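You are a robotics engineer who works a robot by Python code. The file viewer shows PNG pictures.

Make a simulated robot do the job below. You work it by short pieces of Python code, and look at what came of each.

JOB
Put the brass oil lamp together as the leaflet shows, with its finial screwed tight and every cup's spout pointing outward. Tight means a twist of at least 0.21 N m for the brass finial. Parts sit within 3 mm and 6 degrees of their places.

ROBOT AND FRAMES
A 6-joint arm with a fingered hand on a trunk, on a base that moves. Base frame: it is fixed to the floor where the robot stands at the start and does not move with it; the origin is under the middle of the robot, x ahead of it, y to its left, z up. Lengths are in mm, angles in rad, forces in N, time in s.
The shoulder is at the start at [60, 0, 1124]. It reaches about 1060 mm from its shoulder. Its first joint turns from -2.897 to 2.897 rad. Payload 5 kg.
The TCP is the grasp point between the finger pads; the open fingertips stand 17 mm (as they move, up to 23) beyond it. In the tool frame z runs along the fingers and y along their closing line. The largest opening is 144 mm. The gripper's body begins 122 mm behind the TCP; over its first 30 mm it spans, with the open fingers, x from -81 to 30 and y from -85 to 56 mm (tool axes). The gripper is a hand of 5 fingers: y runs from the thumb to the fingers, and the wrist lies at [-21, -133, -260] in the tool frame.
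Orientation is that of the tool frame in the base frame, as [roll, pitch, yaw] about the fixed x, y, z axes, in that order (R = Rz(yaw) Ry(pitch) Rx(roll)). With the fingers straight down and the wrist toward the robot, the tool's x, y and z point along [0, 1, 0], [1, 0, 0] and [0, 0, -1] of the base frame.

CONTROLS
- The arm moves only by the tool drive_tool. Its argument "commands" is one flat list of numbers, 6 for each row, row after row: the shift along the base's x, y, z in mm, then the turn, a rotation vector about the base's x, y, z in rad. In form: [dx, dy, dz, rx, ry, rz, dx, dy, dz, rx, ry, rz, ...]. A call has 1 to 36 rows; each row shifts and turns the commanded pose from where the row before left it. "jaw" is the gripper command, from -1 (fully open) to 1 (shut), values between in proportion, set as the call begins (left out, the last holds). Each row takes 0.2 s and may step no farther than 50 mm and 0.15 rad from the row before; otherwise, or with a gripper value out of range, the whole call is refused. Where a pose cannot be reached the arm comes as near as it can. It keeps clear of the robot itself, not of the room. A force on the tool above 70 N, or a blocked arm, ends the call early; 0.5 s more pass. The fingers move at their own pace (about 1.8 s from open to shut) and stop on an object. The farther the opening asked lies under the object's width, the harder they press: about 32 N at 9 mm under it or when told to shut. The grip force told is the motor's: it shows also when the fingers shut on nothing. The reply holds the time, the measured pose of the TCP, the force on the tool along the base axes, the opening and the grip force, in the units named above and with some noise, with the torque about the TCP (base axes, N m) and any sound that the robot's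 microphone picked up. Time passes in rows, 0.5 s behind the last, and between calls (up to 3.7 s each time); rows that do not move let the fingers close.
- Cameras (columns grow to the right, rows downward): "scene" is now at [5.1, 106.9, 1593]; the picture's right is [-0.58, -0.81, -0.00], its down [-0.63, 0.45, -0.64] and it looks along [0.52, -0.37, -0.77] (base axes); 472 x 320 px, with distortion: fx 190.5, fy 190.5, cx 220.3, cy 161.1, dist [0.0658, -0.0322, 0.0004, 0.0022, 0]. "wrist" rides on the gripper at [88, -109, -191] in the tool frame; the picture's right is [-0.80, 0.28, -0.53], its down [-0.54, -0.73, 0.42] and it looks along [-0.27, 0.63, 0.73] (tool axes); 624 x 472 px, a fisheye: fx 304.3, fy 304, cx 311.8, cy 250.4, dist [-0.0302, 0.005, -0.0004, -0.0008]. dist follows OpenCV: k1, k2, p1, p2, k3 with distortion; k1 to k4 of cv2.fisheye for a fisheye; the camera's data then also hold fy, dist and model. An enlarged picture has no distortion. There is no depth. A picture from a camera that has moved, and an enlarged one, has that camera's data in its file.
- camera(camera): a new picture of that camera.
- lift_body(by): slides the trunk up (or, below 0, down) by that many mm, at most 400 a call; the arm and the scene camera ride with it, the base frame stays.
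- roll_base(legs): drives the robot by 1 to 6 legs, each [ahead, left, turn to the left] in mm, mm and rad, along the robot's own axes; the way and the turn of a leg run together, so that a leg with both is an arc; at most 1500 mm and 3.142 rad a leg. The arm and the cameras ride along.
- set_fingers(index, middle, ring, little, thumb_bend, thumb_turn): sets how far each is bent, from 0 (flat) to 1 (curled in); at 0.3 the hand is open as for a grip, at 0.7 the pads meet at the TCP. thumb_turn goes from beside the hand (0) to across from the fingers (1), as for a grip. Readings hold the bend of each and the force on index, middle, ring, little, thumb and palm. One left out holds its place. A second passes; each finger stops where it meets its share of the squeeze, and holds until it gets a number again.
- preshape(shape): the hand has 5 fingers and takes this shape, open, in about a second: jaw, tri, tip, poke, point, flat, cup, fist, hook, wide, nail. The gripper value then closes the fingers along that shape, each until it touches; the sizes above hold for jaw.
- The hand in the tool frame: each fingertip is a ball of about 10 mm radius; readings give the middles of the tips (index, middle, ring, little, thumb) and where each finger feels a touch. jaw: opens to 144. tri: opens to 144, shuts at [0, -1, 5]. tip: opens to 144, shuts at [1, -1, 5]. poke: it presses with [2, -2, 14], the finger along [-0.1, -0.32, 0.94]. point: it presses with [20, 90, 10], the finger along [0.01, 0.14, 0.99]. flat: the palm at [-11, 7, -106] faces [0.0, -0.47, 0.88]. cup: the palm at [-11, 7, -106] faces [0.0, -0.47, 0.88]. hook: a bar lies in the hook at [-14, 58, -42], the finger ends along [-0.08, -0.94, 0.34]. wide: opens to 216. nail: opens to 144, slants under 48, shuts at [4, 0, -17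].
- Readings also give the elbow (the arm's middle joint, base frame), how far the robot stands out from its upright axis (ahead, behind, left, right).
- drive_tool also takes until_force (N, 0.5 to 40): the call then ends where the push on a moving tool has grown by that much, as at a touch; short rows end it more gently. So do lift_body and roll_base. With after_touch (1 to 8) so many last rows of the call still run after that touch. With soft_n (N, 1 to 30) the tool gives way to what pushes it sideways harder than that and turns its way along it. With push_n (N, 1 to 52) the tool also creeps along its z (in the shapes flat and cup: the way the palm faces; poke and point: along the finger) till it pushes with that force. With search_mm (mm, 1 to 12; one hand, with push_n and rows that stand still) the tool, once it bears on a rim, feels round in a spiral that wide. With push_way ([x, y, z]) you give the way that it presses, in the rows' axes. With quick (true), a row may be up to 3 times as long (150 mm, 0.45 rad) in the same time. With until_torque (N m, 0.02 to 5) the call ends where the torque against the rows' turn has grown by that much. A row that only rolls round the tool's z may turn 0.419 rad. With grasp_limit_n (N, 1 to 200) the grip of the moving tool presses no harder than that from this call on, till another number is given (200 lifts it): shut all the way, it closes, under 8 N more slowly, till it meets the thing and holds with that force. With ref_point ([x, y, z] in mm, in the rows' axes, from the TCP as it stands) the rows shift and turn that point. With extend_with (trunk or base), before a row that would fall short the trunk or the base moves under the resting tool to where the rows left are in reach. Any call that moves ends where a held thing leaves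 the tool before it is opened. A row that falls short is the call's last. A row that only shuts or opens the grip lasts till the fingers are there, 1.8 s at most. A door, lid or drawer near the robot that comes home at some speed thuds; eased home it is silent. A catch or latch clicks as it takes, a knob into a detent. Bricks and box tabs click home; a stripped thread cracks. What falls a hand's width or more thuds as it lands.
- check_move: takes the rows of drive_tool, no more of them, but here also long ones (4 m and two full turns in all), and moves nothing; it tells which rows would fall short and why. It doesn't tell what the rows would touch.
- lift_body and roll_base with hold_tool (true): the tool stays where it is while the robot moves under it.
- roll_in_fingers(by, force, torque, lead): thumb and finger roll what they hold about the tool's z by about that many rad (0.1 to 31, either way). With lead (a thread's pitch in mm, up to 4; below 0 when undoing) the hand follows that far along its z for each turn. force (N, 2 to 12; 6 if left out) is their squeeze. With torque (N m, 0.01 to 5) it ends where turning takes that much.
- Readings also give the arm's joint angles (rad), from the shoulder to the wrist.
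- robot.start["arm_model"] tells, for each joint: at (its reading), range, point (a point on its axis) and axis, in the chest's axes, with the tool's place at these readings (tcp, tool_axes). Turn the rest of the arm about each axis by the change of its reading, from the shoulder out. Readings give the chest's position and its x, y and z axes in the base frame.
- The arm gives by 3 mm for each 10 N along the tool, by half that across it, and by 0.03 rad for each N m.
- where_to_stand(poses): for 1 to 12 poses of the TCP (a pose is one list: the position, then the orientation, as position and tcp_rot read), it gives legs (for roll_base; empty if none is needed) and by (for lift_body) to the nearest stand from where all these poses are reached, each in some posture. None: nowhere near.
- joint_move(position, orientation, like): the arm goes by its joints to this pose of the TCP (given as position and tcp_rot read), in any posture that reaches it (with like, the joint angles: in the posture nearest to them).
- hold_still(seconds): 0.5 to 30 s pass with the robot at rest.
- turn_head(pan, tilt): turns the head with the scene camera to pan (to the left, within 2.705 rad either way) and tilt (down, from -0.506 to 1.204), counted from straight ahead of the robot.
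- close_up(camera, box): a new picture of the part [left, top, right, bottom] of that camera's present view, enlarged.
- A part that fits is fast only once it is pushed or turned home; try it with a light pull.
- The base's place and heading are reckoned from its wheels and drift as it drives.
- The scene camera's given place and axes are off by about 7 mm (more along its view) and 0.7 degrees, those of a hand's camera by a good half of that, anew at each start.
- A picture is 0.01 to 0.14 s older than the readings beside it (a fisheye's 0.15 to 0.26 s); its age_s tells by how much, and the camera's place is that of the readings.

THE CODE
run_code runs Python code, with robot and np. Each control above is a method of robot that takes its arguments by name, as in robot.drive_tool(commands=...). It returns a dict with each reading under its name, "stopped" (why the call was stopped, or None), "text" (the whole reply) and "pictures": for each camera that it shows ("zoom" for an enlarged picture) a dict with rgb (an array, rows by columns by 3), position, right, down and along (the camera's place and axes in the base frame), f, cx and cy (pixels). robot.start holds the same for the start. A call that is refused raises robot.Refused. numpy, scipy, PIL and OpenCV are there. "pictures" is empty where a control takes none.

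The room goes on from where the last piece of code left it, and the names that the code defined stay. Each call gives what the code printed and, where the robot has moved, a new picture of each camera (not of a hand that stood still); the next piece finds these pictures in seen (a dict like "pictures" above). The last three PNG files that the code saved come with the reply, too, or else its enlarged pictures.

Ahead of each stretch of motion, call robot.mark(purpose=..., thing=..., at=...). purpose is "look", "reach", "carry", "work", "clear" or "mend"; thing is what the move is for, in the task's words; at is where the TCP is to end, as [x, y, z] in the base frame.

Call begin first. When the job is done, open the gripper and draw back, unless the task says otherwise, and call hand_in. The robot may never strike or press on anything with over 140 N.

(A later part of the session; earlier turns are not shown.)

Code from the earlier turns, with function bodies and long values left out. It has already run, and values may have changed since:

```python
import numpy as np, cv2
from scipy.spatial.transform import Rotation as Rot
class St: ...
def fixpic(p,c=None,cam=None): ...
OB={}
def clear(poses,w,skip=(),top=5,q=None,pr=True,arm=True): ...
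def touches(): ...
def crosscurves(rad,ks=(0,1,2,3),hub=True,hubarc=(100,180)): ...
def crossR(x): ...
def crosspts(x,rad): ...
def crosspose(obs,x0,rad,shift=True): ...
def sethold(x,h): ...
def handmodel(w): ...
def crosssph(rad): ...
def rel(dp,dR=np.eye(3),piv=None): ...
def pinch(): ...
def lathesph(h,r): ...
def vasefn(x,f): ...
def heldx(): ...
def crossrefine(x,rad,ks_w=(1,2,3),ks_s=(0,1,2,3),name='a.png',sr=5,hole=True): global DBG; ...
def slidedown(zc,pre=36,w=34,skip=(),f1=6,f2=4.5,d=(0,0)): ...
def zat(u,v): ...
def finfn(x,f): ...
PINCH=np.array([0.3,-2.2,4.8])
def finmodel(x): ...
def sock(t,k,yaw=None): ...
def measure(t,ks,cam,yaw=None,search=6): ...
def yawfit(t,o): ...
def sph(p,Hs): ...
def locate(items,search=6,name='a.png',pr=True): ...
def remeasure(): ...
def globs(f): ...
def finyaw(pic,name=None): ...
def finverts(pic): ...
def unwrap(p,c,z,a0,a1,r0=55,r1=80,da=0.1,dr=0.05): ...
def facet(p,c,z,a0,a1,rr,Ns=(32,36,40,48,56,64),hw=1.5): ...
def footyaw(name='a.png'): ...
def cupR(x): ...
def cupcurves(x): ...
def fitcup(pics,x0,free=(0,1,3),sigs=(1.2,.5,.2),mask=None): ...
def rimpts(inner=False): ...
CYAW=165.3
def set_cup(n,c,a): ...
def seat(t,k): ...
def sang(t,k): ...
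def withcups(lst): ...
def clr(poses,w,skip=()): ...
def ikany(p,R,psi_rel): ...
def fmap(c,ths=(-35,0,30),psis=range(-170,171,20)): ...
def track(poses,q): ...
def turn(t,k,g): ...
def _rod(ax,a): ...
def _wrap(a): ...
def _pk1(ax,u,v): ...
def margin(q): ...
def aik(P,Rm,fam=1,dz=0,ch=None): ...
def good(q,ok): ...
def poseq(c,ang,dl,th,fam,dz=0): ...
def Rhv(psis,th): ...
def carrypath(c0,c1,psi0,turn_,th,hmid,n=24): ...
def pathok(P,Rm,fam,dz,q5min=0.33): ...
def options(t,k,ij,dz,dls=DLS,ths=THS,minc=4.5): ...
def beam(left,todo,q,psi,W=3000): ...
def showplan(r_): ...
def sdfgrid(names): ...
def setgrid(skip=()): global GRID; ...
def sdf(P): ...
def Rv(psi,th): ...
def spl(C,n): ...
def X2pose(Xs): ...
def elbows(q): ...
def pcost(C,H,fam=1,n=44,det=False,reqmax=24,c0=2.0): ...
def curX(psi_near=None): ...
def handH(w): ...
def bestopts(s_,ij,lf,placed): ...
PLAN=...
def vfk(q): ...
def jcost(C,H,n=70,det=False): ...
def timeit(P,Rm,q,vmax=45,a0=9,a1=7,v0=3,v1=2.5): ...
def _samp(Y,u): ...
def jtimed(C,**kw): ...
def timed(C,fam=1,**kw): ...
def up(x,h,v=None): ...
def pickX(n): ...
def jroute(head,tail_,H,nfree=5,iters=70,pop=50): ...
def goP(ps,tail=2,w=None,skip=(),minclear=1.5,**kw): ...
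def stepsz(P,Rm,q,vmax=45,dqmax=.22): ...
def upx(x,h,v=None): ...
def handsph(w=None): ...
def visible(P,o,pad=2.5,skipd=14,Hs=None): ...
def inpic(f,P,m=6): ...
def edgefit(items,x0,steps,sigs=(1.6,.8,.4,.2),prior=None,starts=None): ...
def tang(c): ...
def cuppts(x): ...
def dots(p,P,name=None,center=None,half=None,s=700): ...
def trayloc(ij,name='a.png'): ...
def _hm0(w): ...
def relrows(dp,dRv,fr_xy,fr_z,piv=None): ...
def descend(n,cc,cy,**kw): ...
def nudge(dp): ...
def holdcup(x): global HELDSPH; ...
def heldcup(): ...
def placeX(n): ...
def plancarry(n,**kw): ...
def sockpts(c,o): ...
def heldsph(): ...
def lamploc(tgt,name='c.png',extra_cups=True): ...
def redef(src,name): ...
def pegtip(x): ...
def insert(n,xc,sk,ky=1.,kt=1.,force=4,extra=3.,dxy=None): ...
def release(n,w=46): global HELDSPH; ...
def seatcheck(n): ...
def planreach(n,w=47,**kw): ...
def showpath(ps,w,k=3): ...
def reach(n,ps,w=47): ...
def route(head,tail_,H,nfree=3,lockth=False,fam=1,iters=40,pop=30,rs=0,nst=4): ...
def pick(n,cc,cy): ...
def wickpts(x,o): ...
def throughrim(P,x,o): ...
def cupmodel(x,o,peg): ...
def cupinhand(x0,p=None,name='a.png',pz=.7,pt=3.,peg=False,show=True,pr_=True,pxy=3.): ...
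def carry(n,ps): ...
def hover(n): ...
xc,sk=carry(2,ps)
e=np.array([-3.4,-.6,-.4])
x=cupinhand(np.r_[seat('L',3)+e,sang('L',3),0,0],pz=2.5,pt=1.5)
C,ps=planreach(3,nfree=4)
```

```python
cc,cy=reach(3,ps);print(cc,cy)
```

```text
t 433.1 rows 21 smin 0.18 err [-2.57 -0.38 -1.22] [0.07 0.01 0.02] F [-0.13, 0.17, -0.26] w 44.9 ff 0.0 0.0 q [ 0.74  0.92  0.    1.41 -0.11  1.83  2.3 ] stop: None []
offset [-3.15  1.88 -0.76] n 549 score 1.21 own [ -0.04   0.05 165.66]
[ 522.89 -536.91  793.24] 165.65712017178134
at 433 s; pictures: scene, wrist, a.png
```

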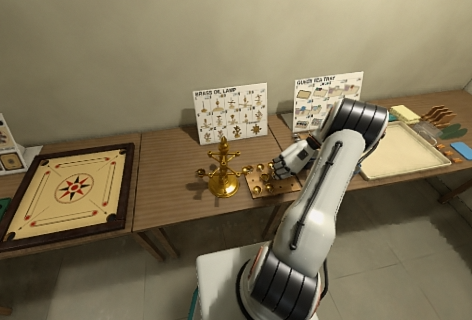

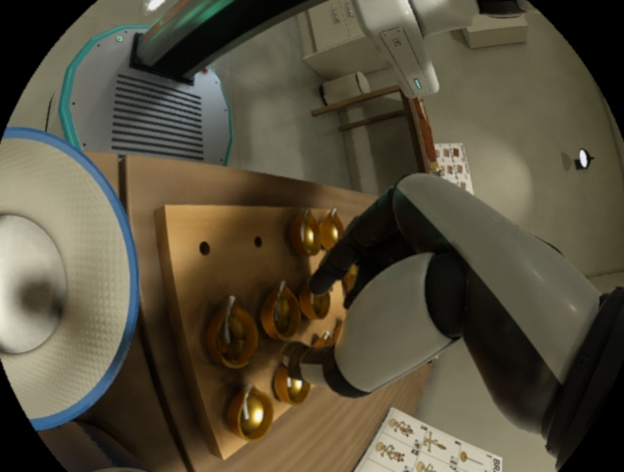

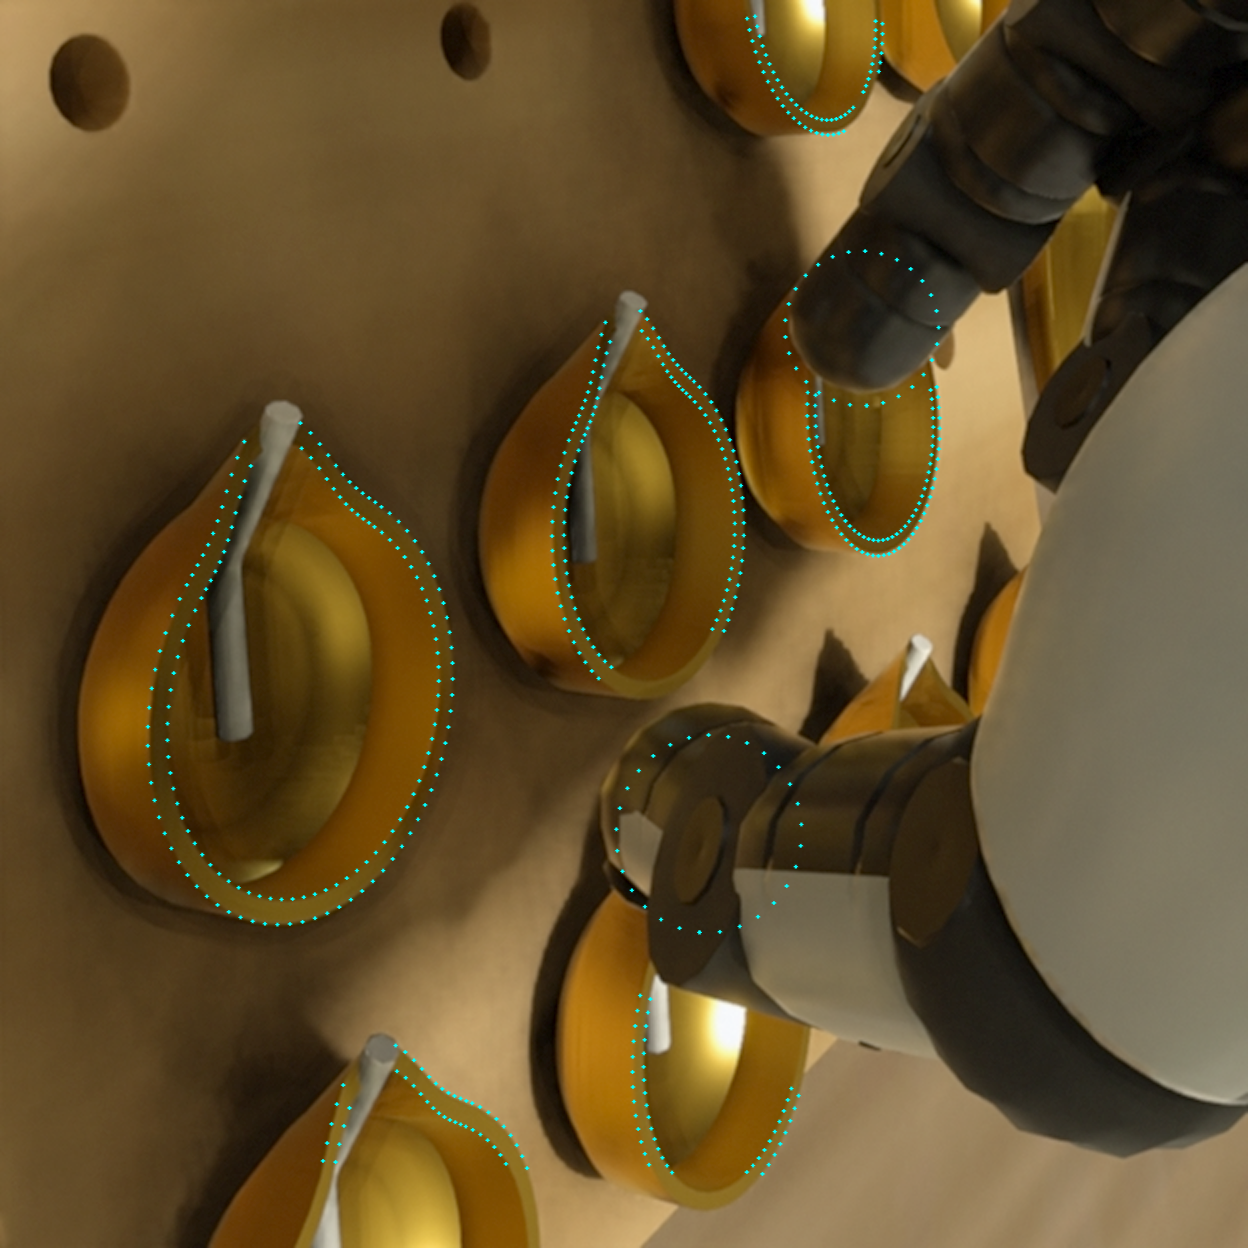

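```python
print([k for k in OB])
f=fixpic(seen['wrist']);print('cam',f['position'])
for k in OB:
    if 'mug' in k: print(k,OB[k] if not hasattr(OB[k],'shape') else (OB[k].shape,OB[k].min(0),OB[k].max(0)))
P,Rm=X2pose(pickX(3)[None]);print(clear([(P[0],Rm[0])],45,pr=False)[:10])
```

```text
['rod', 'foot', 'table', 'tray', 'cup00', 'cup01', 'cup11', 'cup12', 'cup13', 'cup20', 'cup21', 'cup22', 'cup23', 'leaflet', 'wall', 'mugs', 's_knop', 's_L', 's_v1', 's_M', 's_v2', 's_S', 's_cap', 's_fin', 'p_L0', 'p_L1', 'p_L3']
cam [ 417.37 -714.94  940.56]
mugs [('cyl', array([ 522.27, -737.19]), 46, 766.5, 868.5), ('cyl', array([ 412.66, -713.93]), 48, 766.5, 868.5)]
[(1.8, 'cup12', 'ttip', 0), (2.8, 'tray', 'ttip', 0), (5.1, 'cup13', 'ttip', 0), (10.4, 'cup11', 'itip', 0), (13.4, 'cup23', 'thumb', 0), (15.1, 'cup22', 'ttip', 0), (16.7, 'cup01', 'index', 0), (18.9, 'table', 'ttip', 0), (28.6, 'mugs', 'cam', 0), (54.7, 'cup21', 'itip', 0)]
at 433 s; pictures: none, as the robot has not moved
```

```python
xc=pick(3,cc,cy)
C,ps=plancarry(3,nfree=4); showpath(ps,38)
```

```text
dp [ -0.61   2.3  -23.55] dR [-0.07 -0.01  0.34]
t 434.9 rows 8 smin 0.31 err [-0.32 -0.83 -0.38] [ 0.31  0.1  -0.31] F [0.25, -0.21, -0.22] w 44.9 ff 0.0 0.1 q [ 0.74  0.95  0.    1.41 -0.09  1.79  2.31] stop: None []
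offset [-1.84  0.89 -1.08] n 427 score 1.22 own [ -0.13   0.   165.27]
left over [-0.17 -0.46 -0.75] [0.0, 0.1, 0.0, 0.1, 0.1, 0.0]
{'position': [521.5, -538.2, 796.9], 'tcp_rot': [3.121, 0.506, -2.682], 'wrist_force': [-0.2, 0.6, -0.3], 'ft_torque': [0.01, -0.03, -0.02], 'width': 32.7, 'grip_force': 8.1, 'stopped': None}
  tips [-0.3, 27.0, 6.1] [0.3, -30.5, 4.2] ff [8.0, 0.0, 0.0, 0.1, 7.8, 0.0]
[[0.9, 19.9, 4.7], None, None, None, [-1.4, -20.7, 4.2]] [0.02, -0.06, 0.17]
offset [-1.68  1.07 -0.75] n 403 score 1.19 own [ -0.99   1.16 166.33]
cup [ 523.98 -536.39  793.11  166.14    0.78   -0.02] score 1.26 n 132
in hand [-0.69  1.73  3.17] cup-pinch [-0.27  0.97 -0.69]
[np.float64(43.0), np.float64(43.4), np.float64(43.4), np.float64(43.4)] 41.7 {'L': np.float64(14.4), 'pen': np.float64(29.69), 'viol': 10.5, 'dmid': 18.6, 'marg': 0.17, 'q5': (1.34, 1.82), 'q3': (np.float64(1.4), np.float64(2.4)), 'zmax': 912}
17
clear [(7.8, 's_M', 'thumb', 13), (9.0, 's_L', 'held', 13), (10.1, 's_S', 'curled', 12), (21.0, 'cup11', 'held', 1)]
[ 524. -537.  791.] 117 (-9.5, 'tray', 'held', 0)
[ 523. -528.  827.] 117 (21.3, 'tray', 'held', 0)
[ 508. -434.  863.] 114 (36.3, 'p_L3', 'held', 0)
[ 490. -308.  887.] 110 (27.0, 's_M', 'curled', 0)
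[ 488. -234.  902.] 108 (20.4, 's_L', 'held', 0)
[ 512. -242.  902.] 109 (7.9, 's_M', 'thumb', 0)
at 436 s; pictures: scene, wrist, a.png
```

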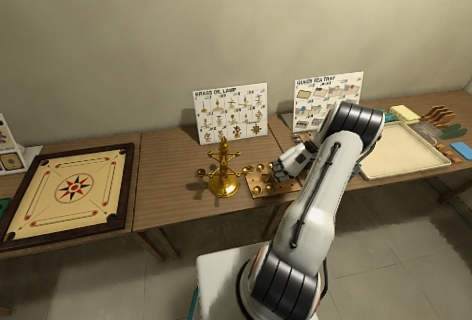

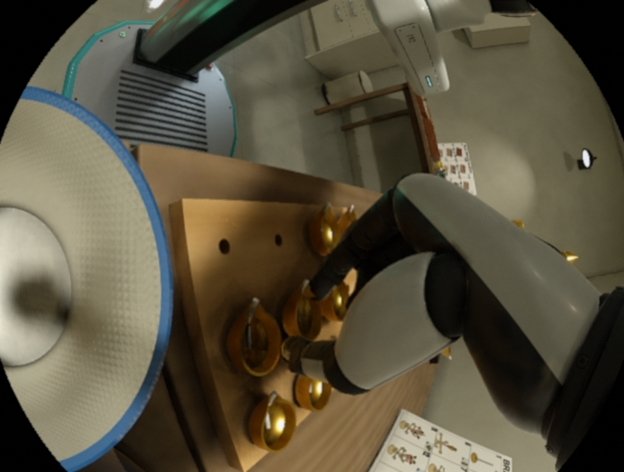

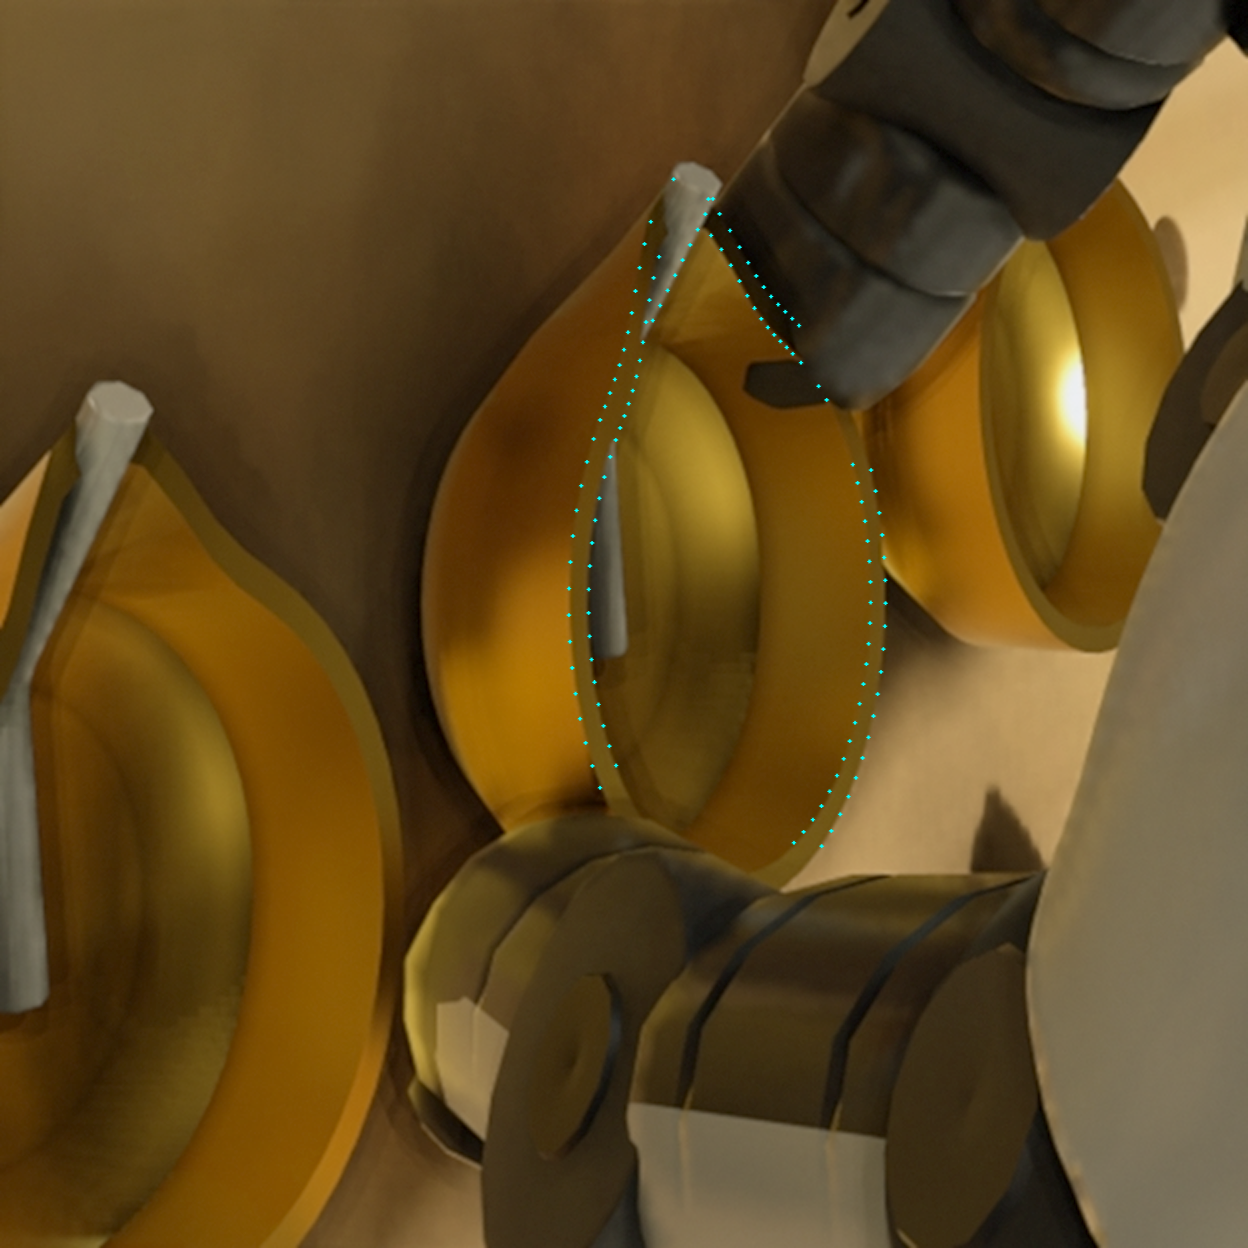

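```python
def smoothps(ps,tau=.25,sub=4):
    # first-order lag on the rows, as a worst case of corner cutting
    P=np.array([p for p,R in ps]+[ps[-1][0]]*3);Rs=Rot.from_matrix([R for p,R in ps]+[ps[-1][1]]*3);out=[];p=P[0].copy();r=Rs[0];dt=.2/sub
    for i in range(len(P)-1):
        for s in range(sub):
            a=(s+1)/sub;pt=P[i]+(P[i+1]-P[i])*a;rt=Rot.from_rotvec((Rs[i+1]*Rs[i].inv()).as_rotvec()*a)*Rs[i];k=1-np.exp(-dt/tau)
            p=p+(pt-p)*k;r=Rot.from_rotvec((rt*r.inv()).as_rotvec()*k)*r
        out.append((p.copy(),r.as_matrix()))
    return out
showpath(ps,38,1);print('lagged');showpath(smoothps(ps),38,1)
```

```text
[ 524. -537.  791.] 117 (-9.5, 'tray', 'held', 0)
[ 524. -537.  797.] 117 (-9.3, 'tray', 'held', 0)
[ 524. -536.  810.] 117 (3.9, 'tray', 'held', 0)
[ 523. -528.  827.] 117 (21.3, 'tray', 'held', 0)
[ 519. -506.  841.] 116 (21.0, 'cup11', 'held', 0)
[ 514. -474.  853.] 115 (24.9, 'cup11', 'held', 0)
[ 508. -434.  863.] 114 (36.3, 'p_L3', 'held', 0)
[ 501. -392.  873.] 113 (27.1, 'p_L3', 'held', 0)
[ 496. -349.  881.] 111 (28.1, 's_M', 'curled', 0)
[ 490. -308.  887.] 110 (27.0, 's_M', 'curled', 0)
[ 486. -273.  892.] 109 (23.9, 's_M', 'ttip', 0)
[ 485. -247.  896.] 108 (18.4, 's_L', 'held', 0)
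[ 488. -234.  902.] 108 (20.4, 's_L', 'held', 0)
[ 499. -234.  909.] 109 (22.3, 's_L', 'held', 0)
[ 509. -240.  911.] 109 (11.6, 's_M', 'thumb', 0)
[ 512. -242.  902.] 109 (7.9, 's_M', 'thumb', 0)
[ 512. -242.  897.] 109 (7.8, 's_M', 'thumb', 0)
lagged
[ 524. -537.  793.] 117 (-9.9, 'tray', 'held', 0)
[ 524. -537.  800.] 117 (-5.9, 'tray', 'held', 0)
[ 524. -533.  812.] 117 (6.0, 'tray', 'held', 0)
[ 522. -522.  826.] 117 (19.7, 'tray', 'held', 0)
[ 518. -501.  839.] 116 (17.3, 'cup11', 'held', 0)
[ 514. -471.  851.] 115 (22.8, 'cup11', 'held', 0)
[ 508. -434.  861.] 114 (37.2, 'p_L3', 'held', 0)
[ 502. -395.  871.] 113 (27.0, 'p_L3', 'held', 0)
[ 496. -354.  879.] 111 (27.8, 's_M', 'curled', 0)
[ 491. -315.  885.] 110 (25.0, 's_M', 'curled', 0)
[ 488. -282.  891.] 109 (22.9, 's_M', 'ttip', 0)
[ 487. -258.  896.] 109 (18.7, 's_L', 'held', 0)
[ 492. -245.  902.] 109 (17.2, 's_L', 'held', 0)
[ 500. -241.  907.] 109 (17.9, 's_M', 'thumb', 0)
[ 506. -242.  906.] 109 (12.8, 's_M', 'thumb', 0)
[ 509. -242.  902.] 109 (10.0, 's_M', 'thumb', 0)
[ 511. -242.  899.] 109 (8.8, 's_M', 'thumb', 0)
[ 512. -242.  898.] 109 (8.3, 's_M', 'thumb', 0)
[ 512. -242.  897.] 109 (8.0, 's_M', 'thumb', 0)
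at 436 s; pictures: none, as the robot has not moved
```

```python
xc,sk=carry(3,ps)
```

```text
t 440.2 rows 19 smin 0.31 err [-0.55 -0.9  -1.12] [-0.34  0.04 -0.35] F [0.0, 0.12, -0.57] w 32.4 ff 7.8 7.7 q [0.37 0.23 0.   2.32 0.45 1.34 2.63] stop: None []
lamp offset [-1.23 -0.42 -1.57] L2(-0.1,-0.3|1.25) M2(0.1,0.1|1.33) S1(-0.1,-0.0|1.23)
cup [ 512.11 -242.27  897.25  157.75    0.72   -0.11] score 1.28 n 159
moved in hand [ 0.58  0.05 -0.43 -0.18  0.4  -0.01] socket - peg [-1.19 -0.7  -9.09]
at 440 s; pictures: scene, wrist, c.png, a.png
```

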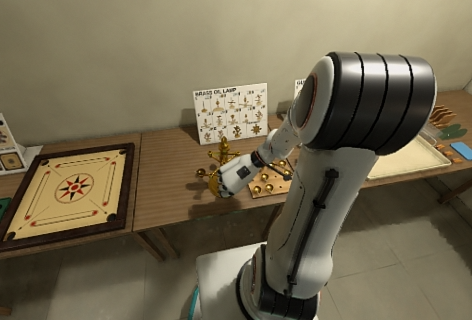

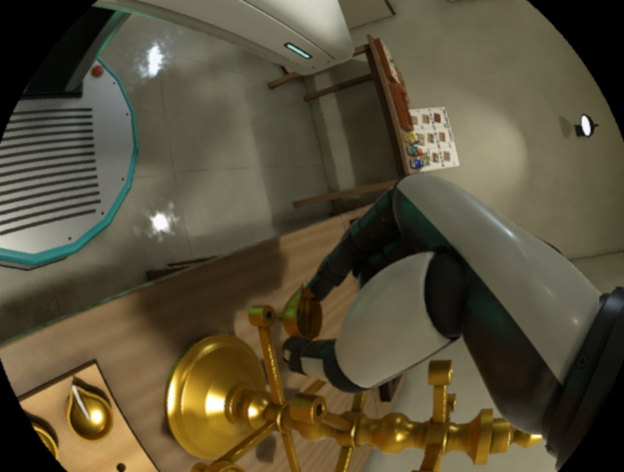

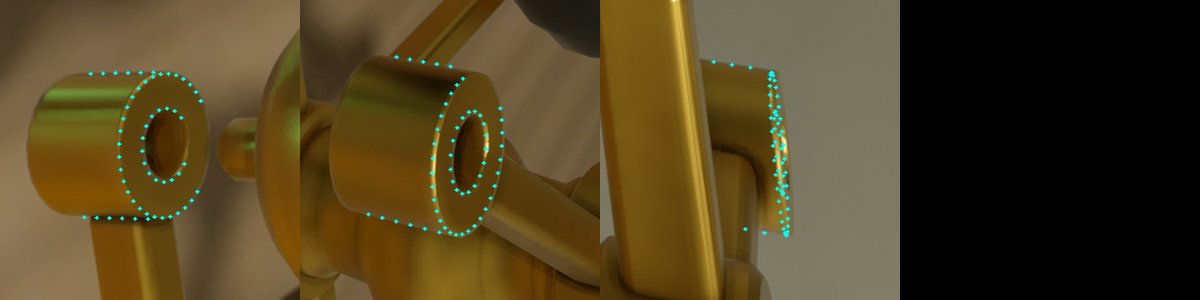

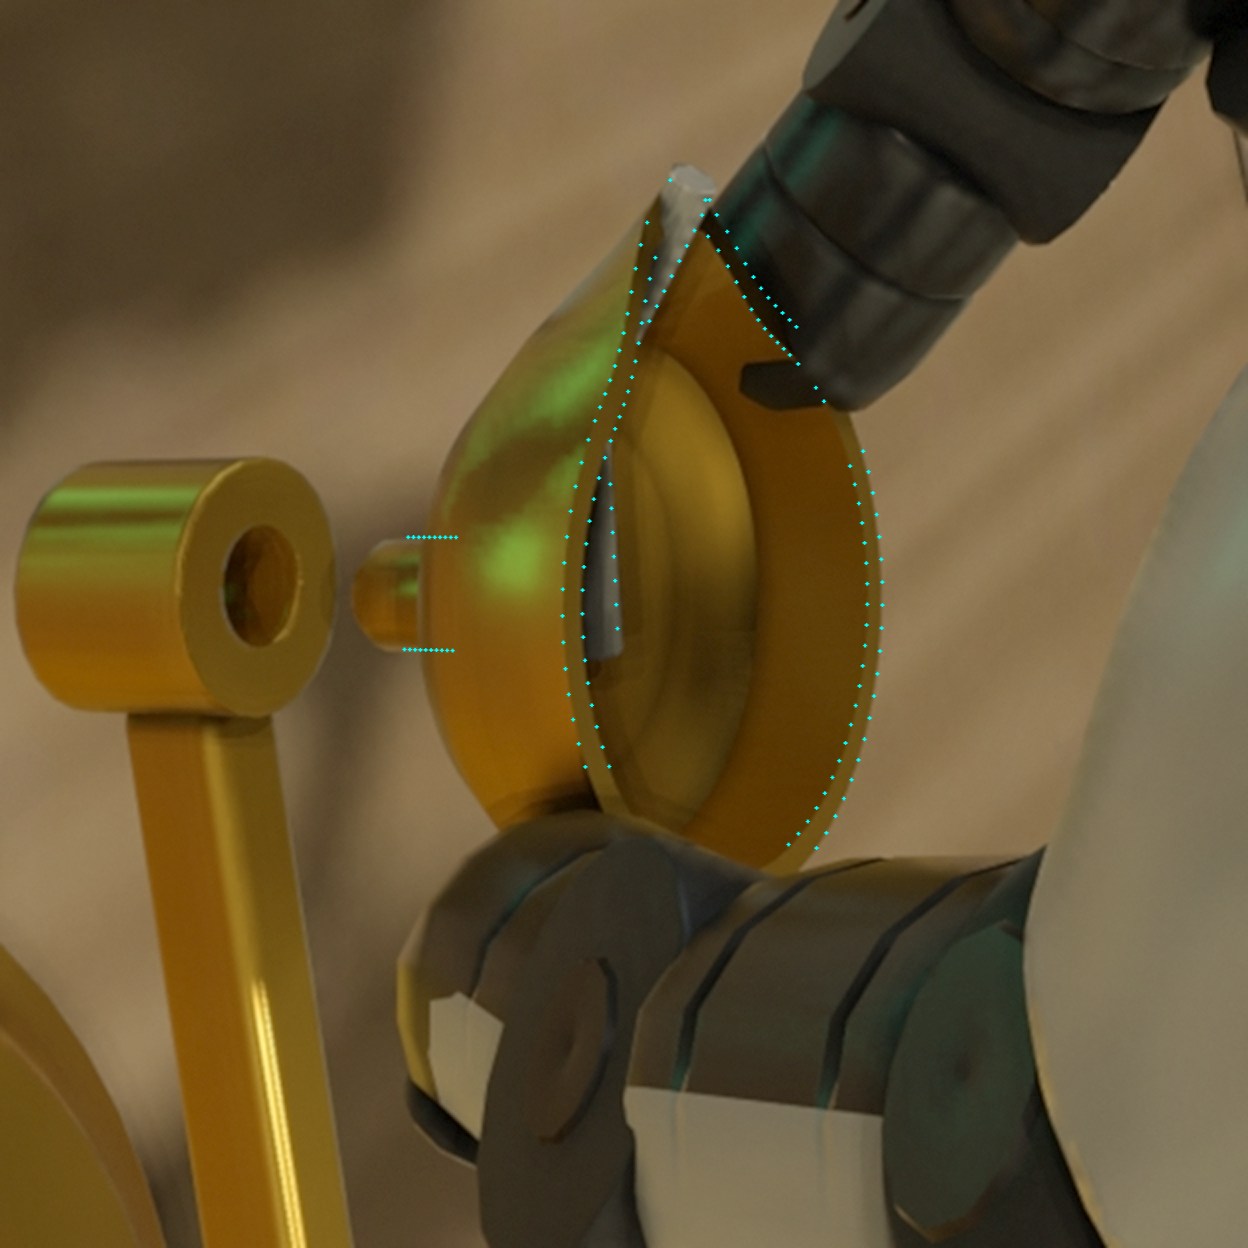

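```python
holdcup(xc); r=insert(3,xc,sk,ky=.8,kt=.6,extra=2.5)
x=cupinhand(heldcup(),pz=1.5,pt=1.5); print('off seat',x[:3]-(sk-sock('L',2))-seat('L',2))
```

```text
dp [-1.19 -0.7  -9.09] dR [-0.43  0.06 -0.21]
t 442.8 rows 11 smin 0.44 err [-0.83  1.1   1.86] [-0.09  0.1   0.08] F [1.3, 0.7, 2.2] w 32.4 ff 8.2 8.1 q [0.37 0.29 0.   2.33 0.49 1.28 2.6 ] stop: None []
tip went [ -1.6    1.2  -22.79] to seat -23.085475672491043 F [1.3, 0.7, 2.2] [0.04, 0.0, -0.01]
cup [ 511.1  -240.07  873.82  157.75    0.42   -0.19] score 1.38 n 136
off seat [ 0.12  2.5  -0.35]
at 443 s; pictures: scene, wrist, a.png
```

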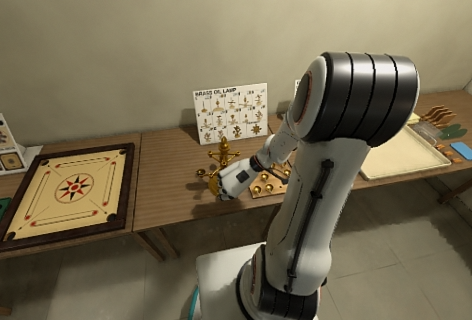

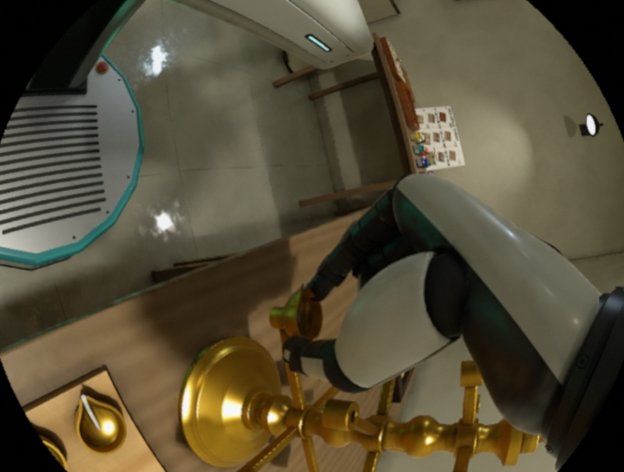

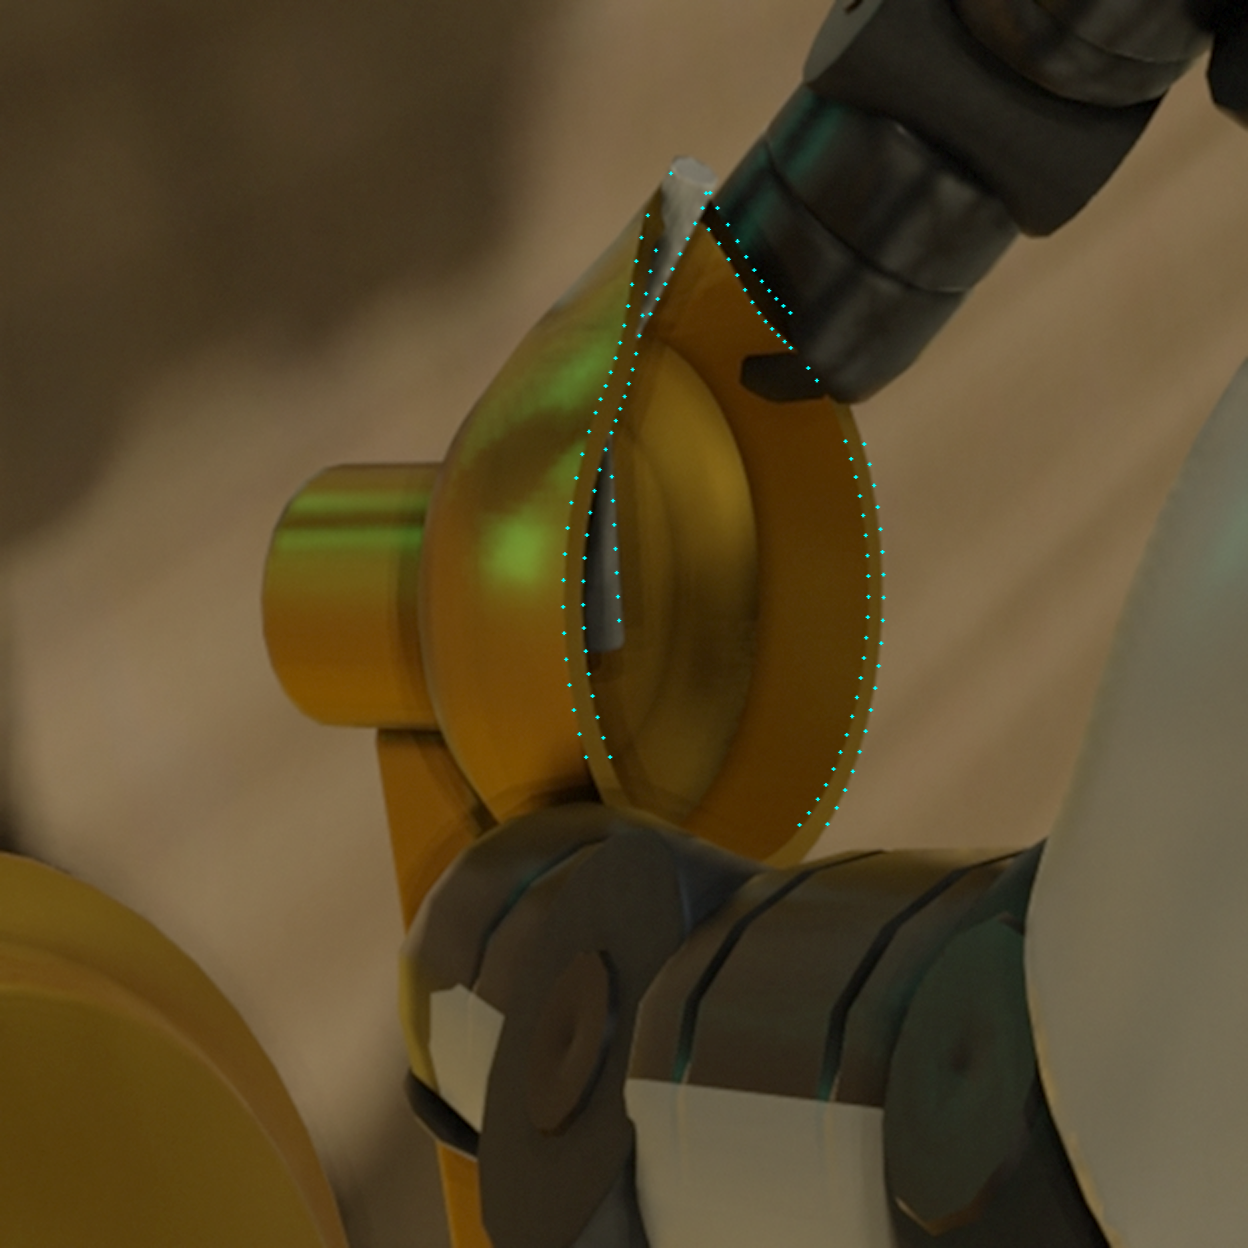

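```python
release(3); x=seatcheck(3)
C,ps=planreach(4,nfree=4); showpath(ps,47,1)
```

```text
w 44.0 [0.1, 0.0, 0.0, 0.0, 0.0, 0.1] [0.2, -0.1, -0.3] []
lamp offset [-2.07  0.78 -0.96] M2(-0.0,-0.0|1.36)
cup [ 510.89 -240.09  873.69  158.21    0.35   -0.3 ] score 1.34 n 176
off seat [ 0.77  1.53 -0.85] yaw err 0.7
[np.float64(27.6), np.float64(28.3), np.float64(28.4), np.float64(29.6)] 25.3 {'L': np.float64(12.9), 'pen': np.float64(10.55), 'viol': 4.9, 'dmid': 21.7, 'marg': 0.14, 'q5': (1.19, 1.61), 'q3': (np.float64(1.85), np.float64(2.43)), 'zmax': 880}
17
clear [(3.2, 'p_L2', 'ttip', 0), (12.2, 's_M', 'thumb', 0), (15.1, 'cup01', 'ttip', 14), (15.4, 'cup00', 'itip', 14)]
[ 511. -243.  871.] 109 (2.7, 'p_L2', 'ttip', 0)
[ 510. -243.  878.] 109 (3.0, 'p_L2', 'ttip', 0)
[ 504. -244.  878.] 109 (3.2, 'p_L2', 'ttip', 0)
[ 492. -246.  868.] 109 (6.3, 'p_L2', 'ttip', 0)
[ 473. -250.  849.] 108 (21.7, 'p_L2', 'ttip', 0)
[ 451. -257.  825.] 109 (29.5, 'p_L2', 'curled', 0)
[ 434. -266.  808.] 109 (33.5, 'p_L2', 'curled', 0)
[ 428. -278.  801.] 111 (28.9, 'table', 'ttip', 0)
[ 430. -295.  804.] 113 (32.3, 'table', 'ttip', 0)
[ 441. -318.  817.] 116 (35.5, 'tray', 'ttip', 0)
[ 456. -349.  830.] 117 (26.0, 'cup00', 'ttip', 0)
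[ 467. -387.  833.] 115 (28.0, 'cup00', 'ttip', 0)
[ 474. -422.  835.] 111 (28.6, 'cup00', 'itip', 0)
[ 477. -447.  836.] 109 (31.1, 'cup00', 'itip', 0)
[ 479. -461.  833.] 109 (30.4, 'cup01', 'ttip', 0)
[ 479. -464.  822.] 109 (20.8, 'cup01', 'ttip', 0)
[ 479. -465.  815.] 109 (15.1, 'cup01', 'ttip', 0)
at 444 s; pictures: scene, wrist, c.png, a.png
```

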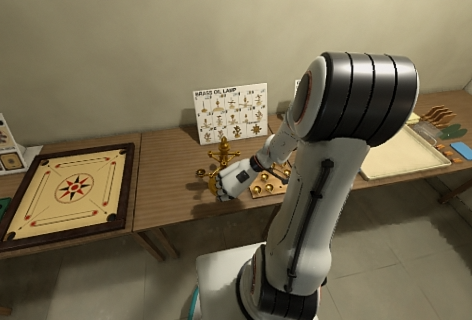

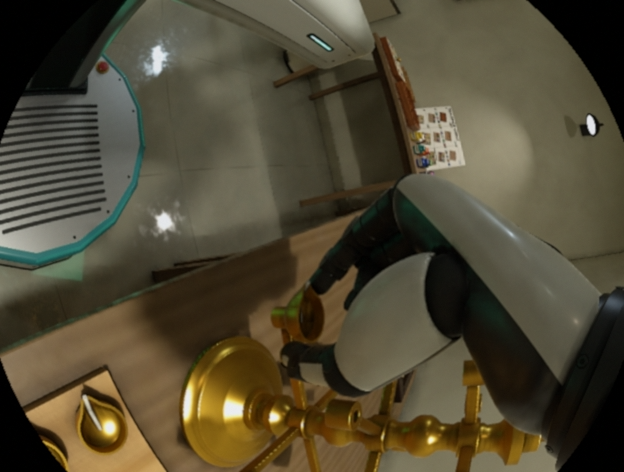

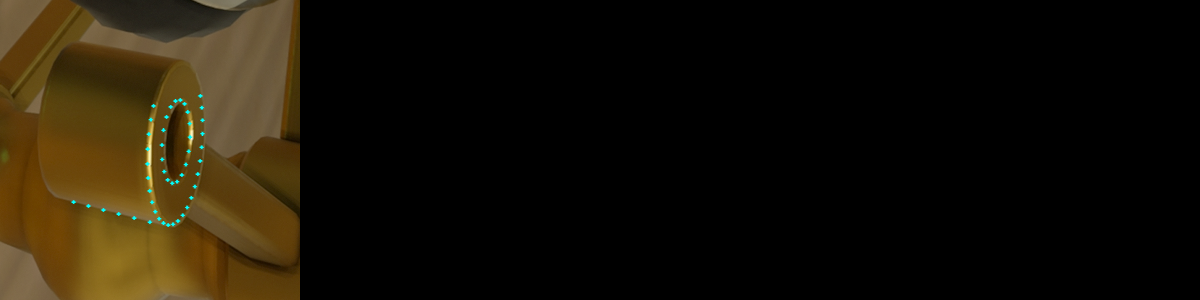

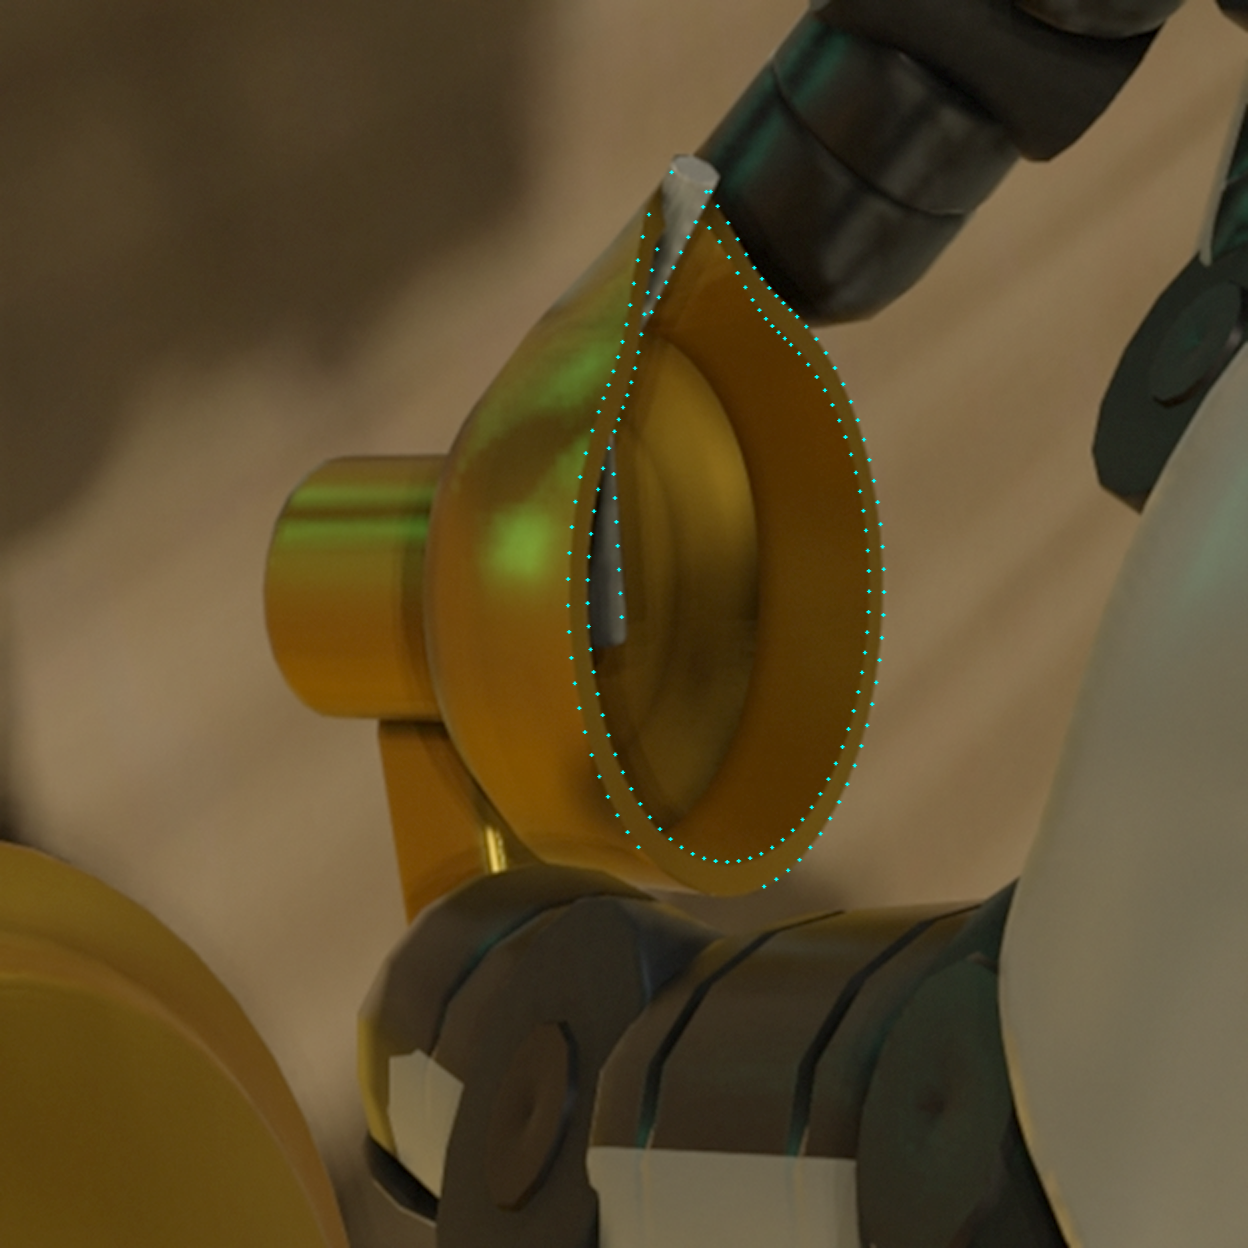

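```python
pp=PLAN[3];x0=curX(CYAW+pp[2]+pp[4]);x1=upx(pickX(4),24);print(x0,x1)
C=np.array([x0,upx(x0,10),x0+[-2,-1,21,0,0],[488,-246,895,109,-29],[478,-290,885,109,-30],[478,-380,862,109,-35],[479,-455,846,108.3,-38],upx(x1,10),x1])
ps=timed(C,a0=9,a1=9);print(len(ps),pcost(C,handH(47),1,det=True));showpath(ps,45,1);print('lag');showpath(smoothps(ps),45,1)
```

```text
[ 510.66 -242.8   871.19  108.2   -28.72] [ 479.39 -464.56  815.2   108.3   -38.  ]
13 {'L': np.float64(10.2), 'pen': np.float64(288.65), 'viol': 16.6, 'dmid': 6.0, 'marg': 0.22, 'q5': (1.29, 1.6), 'q3': (np.float64(1.85), np.float64(2.35)), 'zmax': 893}
[ 511. -243.  871.] 109 (1.7, 'p_L2', 'ttip', 0)
[ 510. -243.  878.] 109 (2.2, 'p_L2', 'ttip', 0)
[ 506. -244.  890.] 109 (8.6, 'p_L2', 'ttip', 0)
[ 494. -248.  893.] 109 (10.1, 'p_L2', 'itip', 0)
[ 485. -263.  891.] 110 (5.6, 'p_L2', 'itip', 0)
[ 480. -291.  884.] 110 (17.1, 'p_L2', 'itip', 0)
[ 478. -329.  875.] 110 (35.4, 's_M', 'curled', 0)
[ 478. -371.  865.] 110 (43.1, 's_M', 'curled', 0)
[ 478. -409.  856.] 109 (51.0, 'cup01', 'ttip', 0)
[ 479. -438.  847.] 109 (39.6, 'cup00', 'itip', 0)
[ 479. -457.  834.] 109 (30.9, 'cup01', 'ttip', 0)
[ 479. -464.  822.] 109 (20.1, 'cup01', 'ttip', 0)
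[ 479. -465.  815.] 109 (14.6, 'cup01', 'ttip', 0)
lag
[ 511. -243.  874.] 109 (1.7, 'p_L2', 'ttip', 0)
[ 509. -243.  881.] 109 (2.9, 'p_L2', 'ttip', 0)
[ 503. -245.  887.] 109 (7.4, 'p_L2', 'ttip', 0)
[ 495. -253.  890.] 109 (4.3, 'p_L2', 'itip', 0)
[ 488. -269.  888.] 109 (2.3, 'p_L2', 'itip', 0)
[ 483. -296.  882.] 109 (16.0, 'p_L2', 'itip', 0)
[ 480. -330.  874.] 110 (33.9, 's_M', 'curled', 0)
[ 479. -367.  866.] 109 (40.7, 's_M', 'curled', 0)
[ 479. -401.  857.] 109 (52.0, 'cup00', 'ttip', 0)
[ 479. -429.  847.] 109 (39.0, 'cup00', 'itip', 0)
[ 479. -447.  835.] 109 (30.0, 'cup01', 'ttip', 0)
[ 479. -456.  825.] 109 (21.8, 'cup01', 'ttip', 0)
[ 479. -461.  820.] 109 (17.3, 'cup01', 'ttip', 0)
[ 479. -463.  817.] 109 (15.7, 'cup01', 'ttip', 0)
[ 479. -464.  816.] 109 (15.0, 'cup01', 'ttip', 0)
at 444 s; pictures: none, as the robot has not moved
```

```python
C=np.array([x0,upx(x0,11),x0+[-3,0,23,0,0],[484,-240,901,108.5,-29],[462,-280,895,108.5,-30],[470,-380,866,108.5,-35],[479,-455,846,108.3,-38],upx(x1,10),x1])
ps=timed(C,a0=9,a1=9);print(len(ps),pcost(C,handH(47),1,det=True));showpath(ps,45,1);print('lag');showpath(smoothps(ps)[:9],45,1)
```

```text
13 {'L': np.float64(10.9), 'pen': np.float64(100.35), 'viol': 9.6, 'dmid': 11.5, 'marg': 0.19, 'q5': (1.29, 1.6), 'q3': (np.float64(1.85), np.float64(2.38)), 'zmax': 899}
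[ 511. -243.  871.] 109 (1.7, 'p_L2', 'ttip', 0)
[ 510. -243.  878.] 109 (2.1, 'p_L2', 'ttip', 0)
[ 505. -242.  892.] 109 (9.3, 'p_L2', 'ttip', 0)
[ 491. -243.  898.] 109 (16.4, 'p_L2', 'ttip', 0)
[ 477. -256.  898.] 109 (17.3, 'p_L2', 'itip', 0)
[ 468. -284.  893.] 109 (26.3, 'p_L2', 'itip', 0)
[ 466. -323.  882.] 109 (44.7, 'p_L2', 'itip', 0)
[ 469. -366.  870.] 109 (50.6, 's_M', 'curled', 0)
[ 473. -405.  859.] 109 (54.3, 'cup01', 'ttip', 0)
[ 477. -436.  848.] 109 (41.1, 'cup00', 'itip', 0)
[ 479. -456.  835.] 109 (31.7, 'cup01', 'ttip', 0)
[ 479. -464.  822.] 109 (20.4, 'cup01', 'ttip', 0)
[ 479. -465.  815.] 109 (14.6, 'cup01', 'ttip', 0)
lag
[ 511. -243.  874.] 109 (1.7, 'p_L2', 'ttip', 0)
[ 509. -243.  881.] 109 (2.7, 'p_L2', 'ttip', 0)
[ 501. -243.  890.] 109 (7.8, 'p_L2', 'ttip', 0)
[ 490. -248.  894.] 109 (11.6, 'p_L2', 'itip', 0)
[ 479. -263.  894.] 109 (11.9, 'p_L2', 'itip', 0)
[ 472. -289.  890.] 109 (25.1, 'p_L2', 'itip', 0)
[ 470. -324.  881.] 109 (42.3, 'p_L2', 'itip', 0)
[ 471. -362.  871.] 109 (47.8, 's_M', 'curled', 0)
[ 474. -398.  860.] 109 (55.2, 'cup00', 'ttip', 0)
at 444 s; pictures: none, as the robot has not moved
```

```python
cc,cy=reach(4,ps);print(cc,cy)
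```

```text
t 447.6 rows 15 smin 0.39 err [-1.92 -0.73  0.57] [-0.43 -0.09 -0.22] F [-0.01, -0.17, -0.09] w 44.0 ff 0.0 0.0 q [0.83 0.72 0.   1.86 0.18 1.57 2.19] stop: None []
offset [-3.07  1.05 -0.27] n 296 score 1.18 own [  0.01  -0.05 165.4 ]
[ 476.34 -463.56  793.73] 165.40404030103477
at 448 s; pictures: scene, wrist, a.png
```

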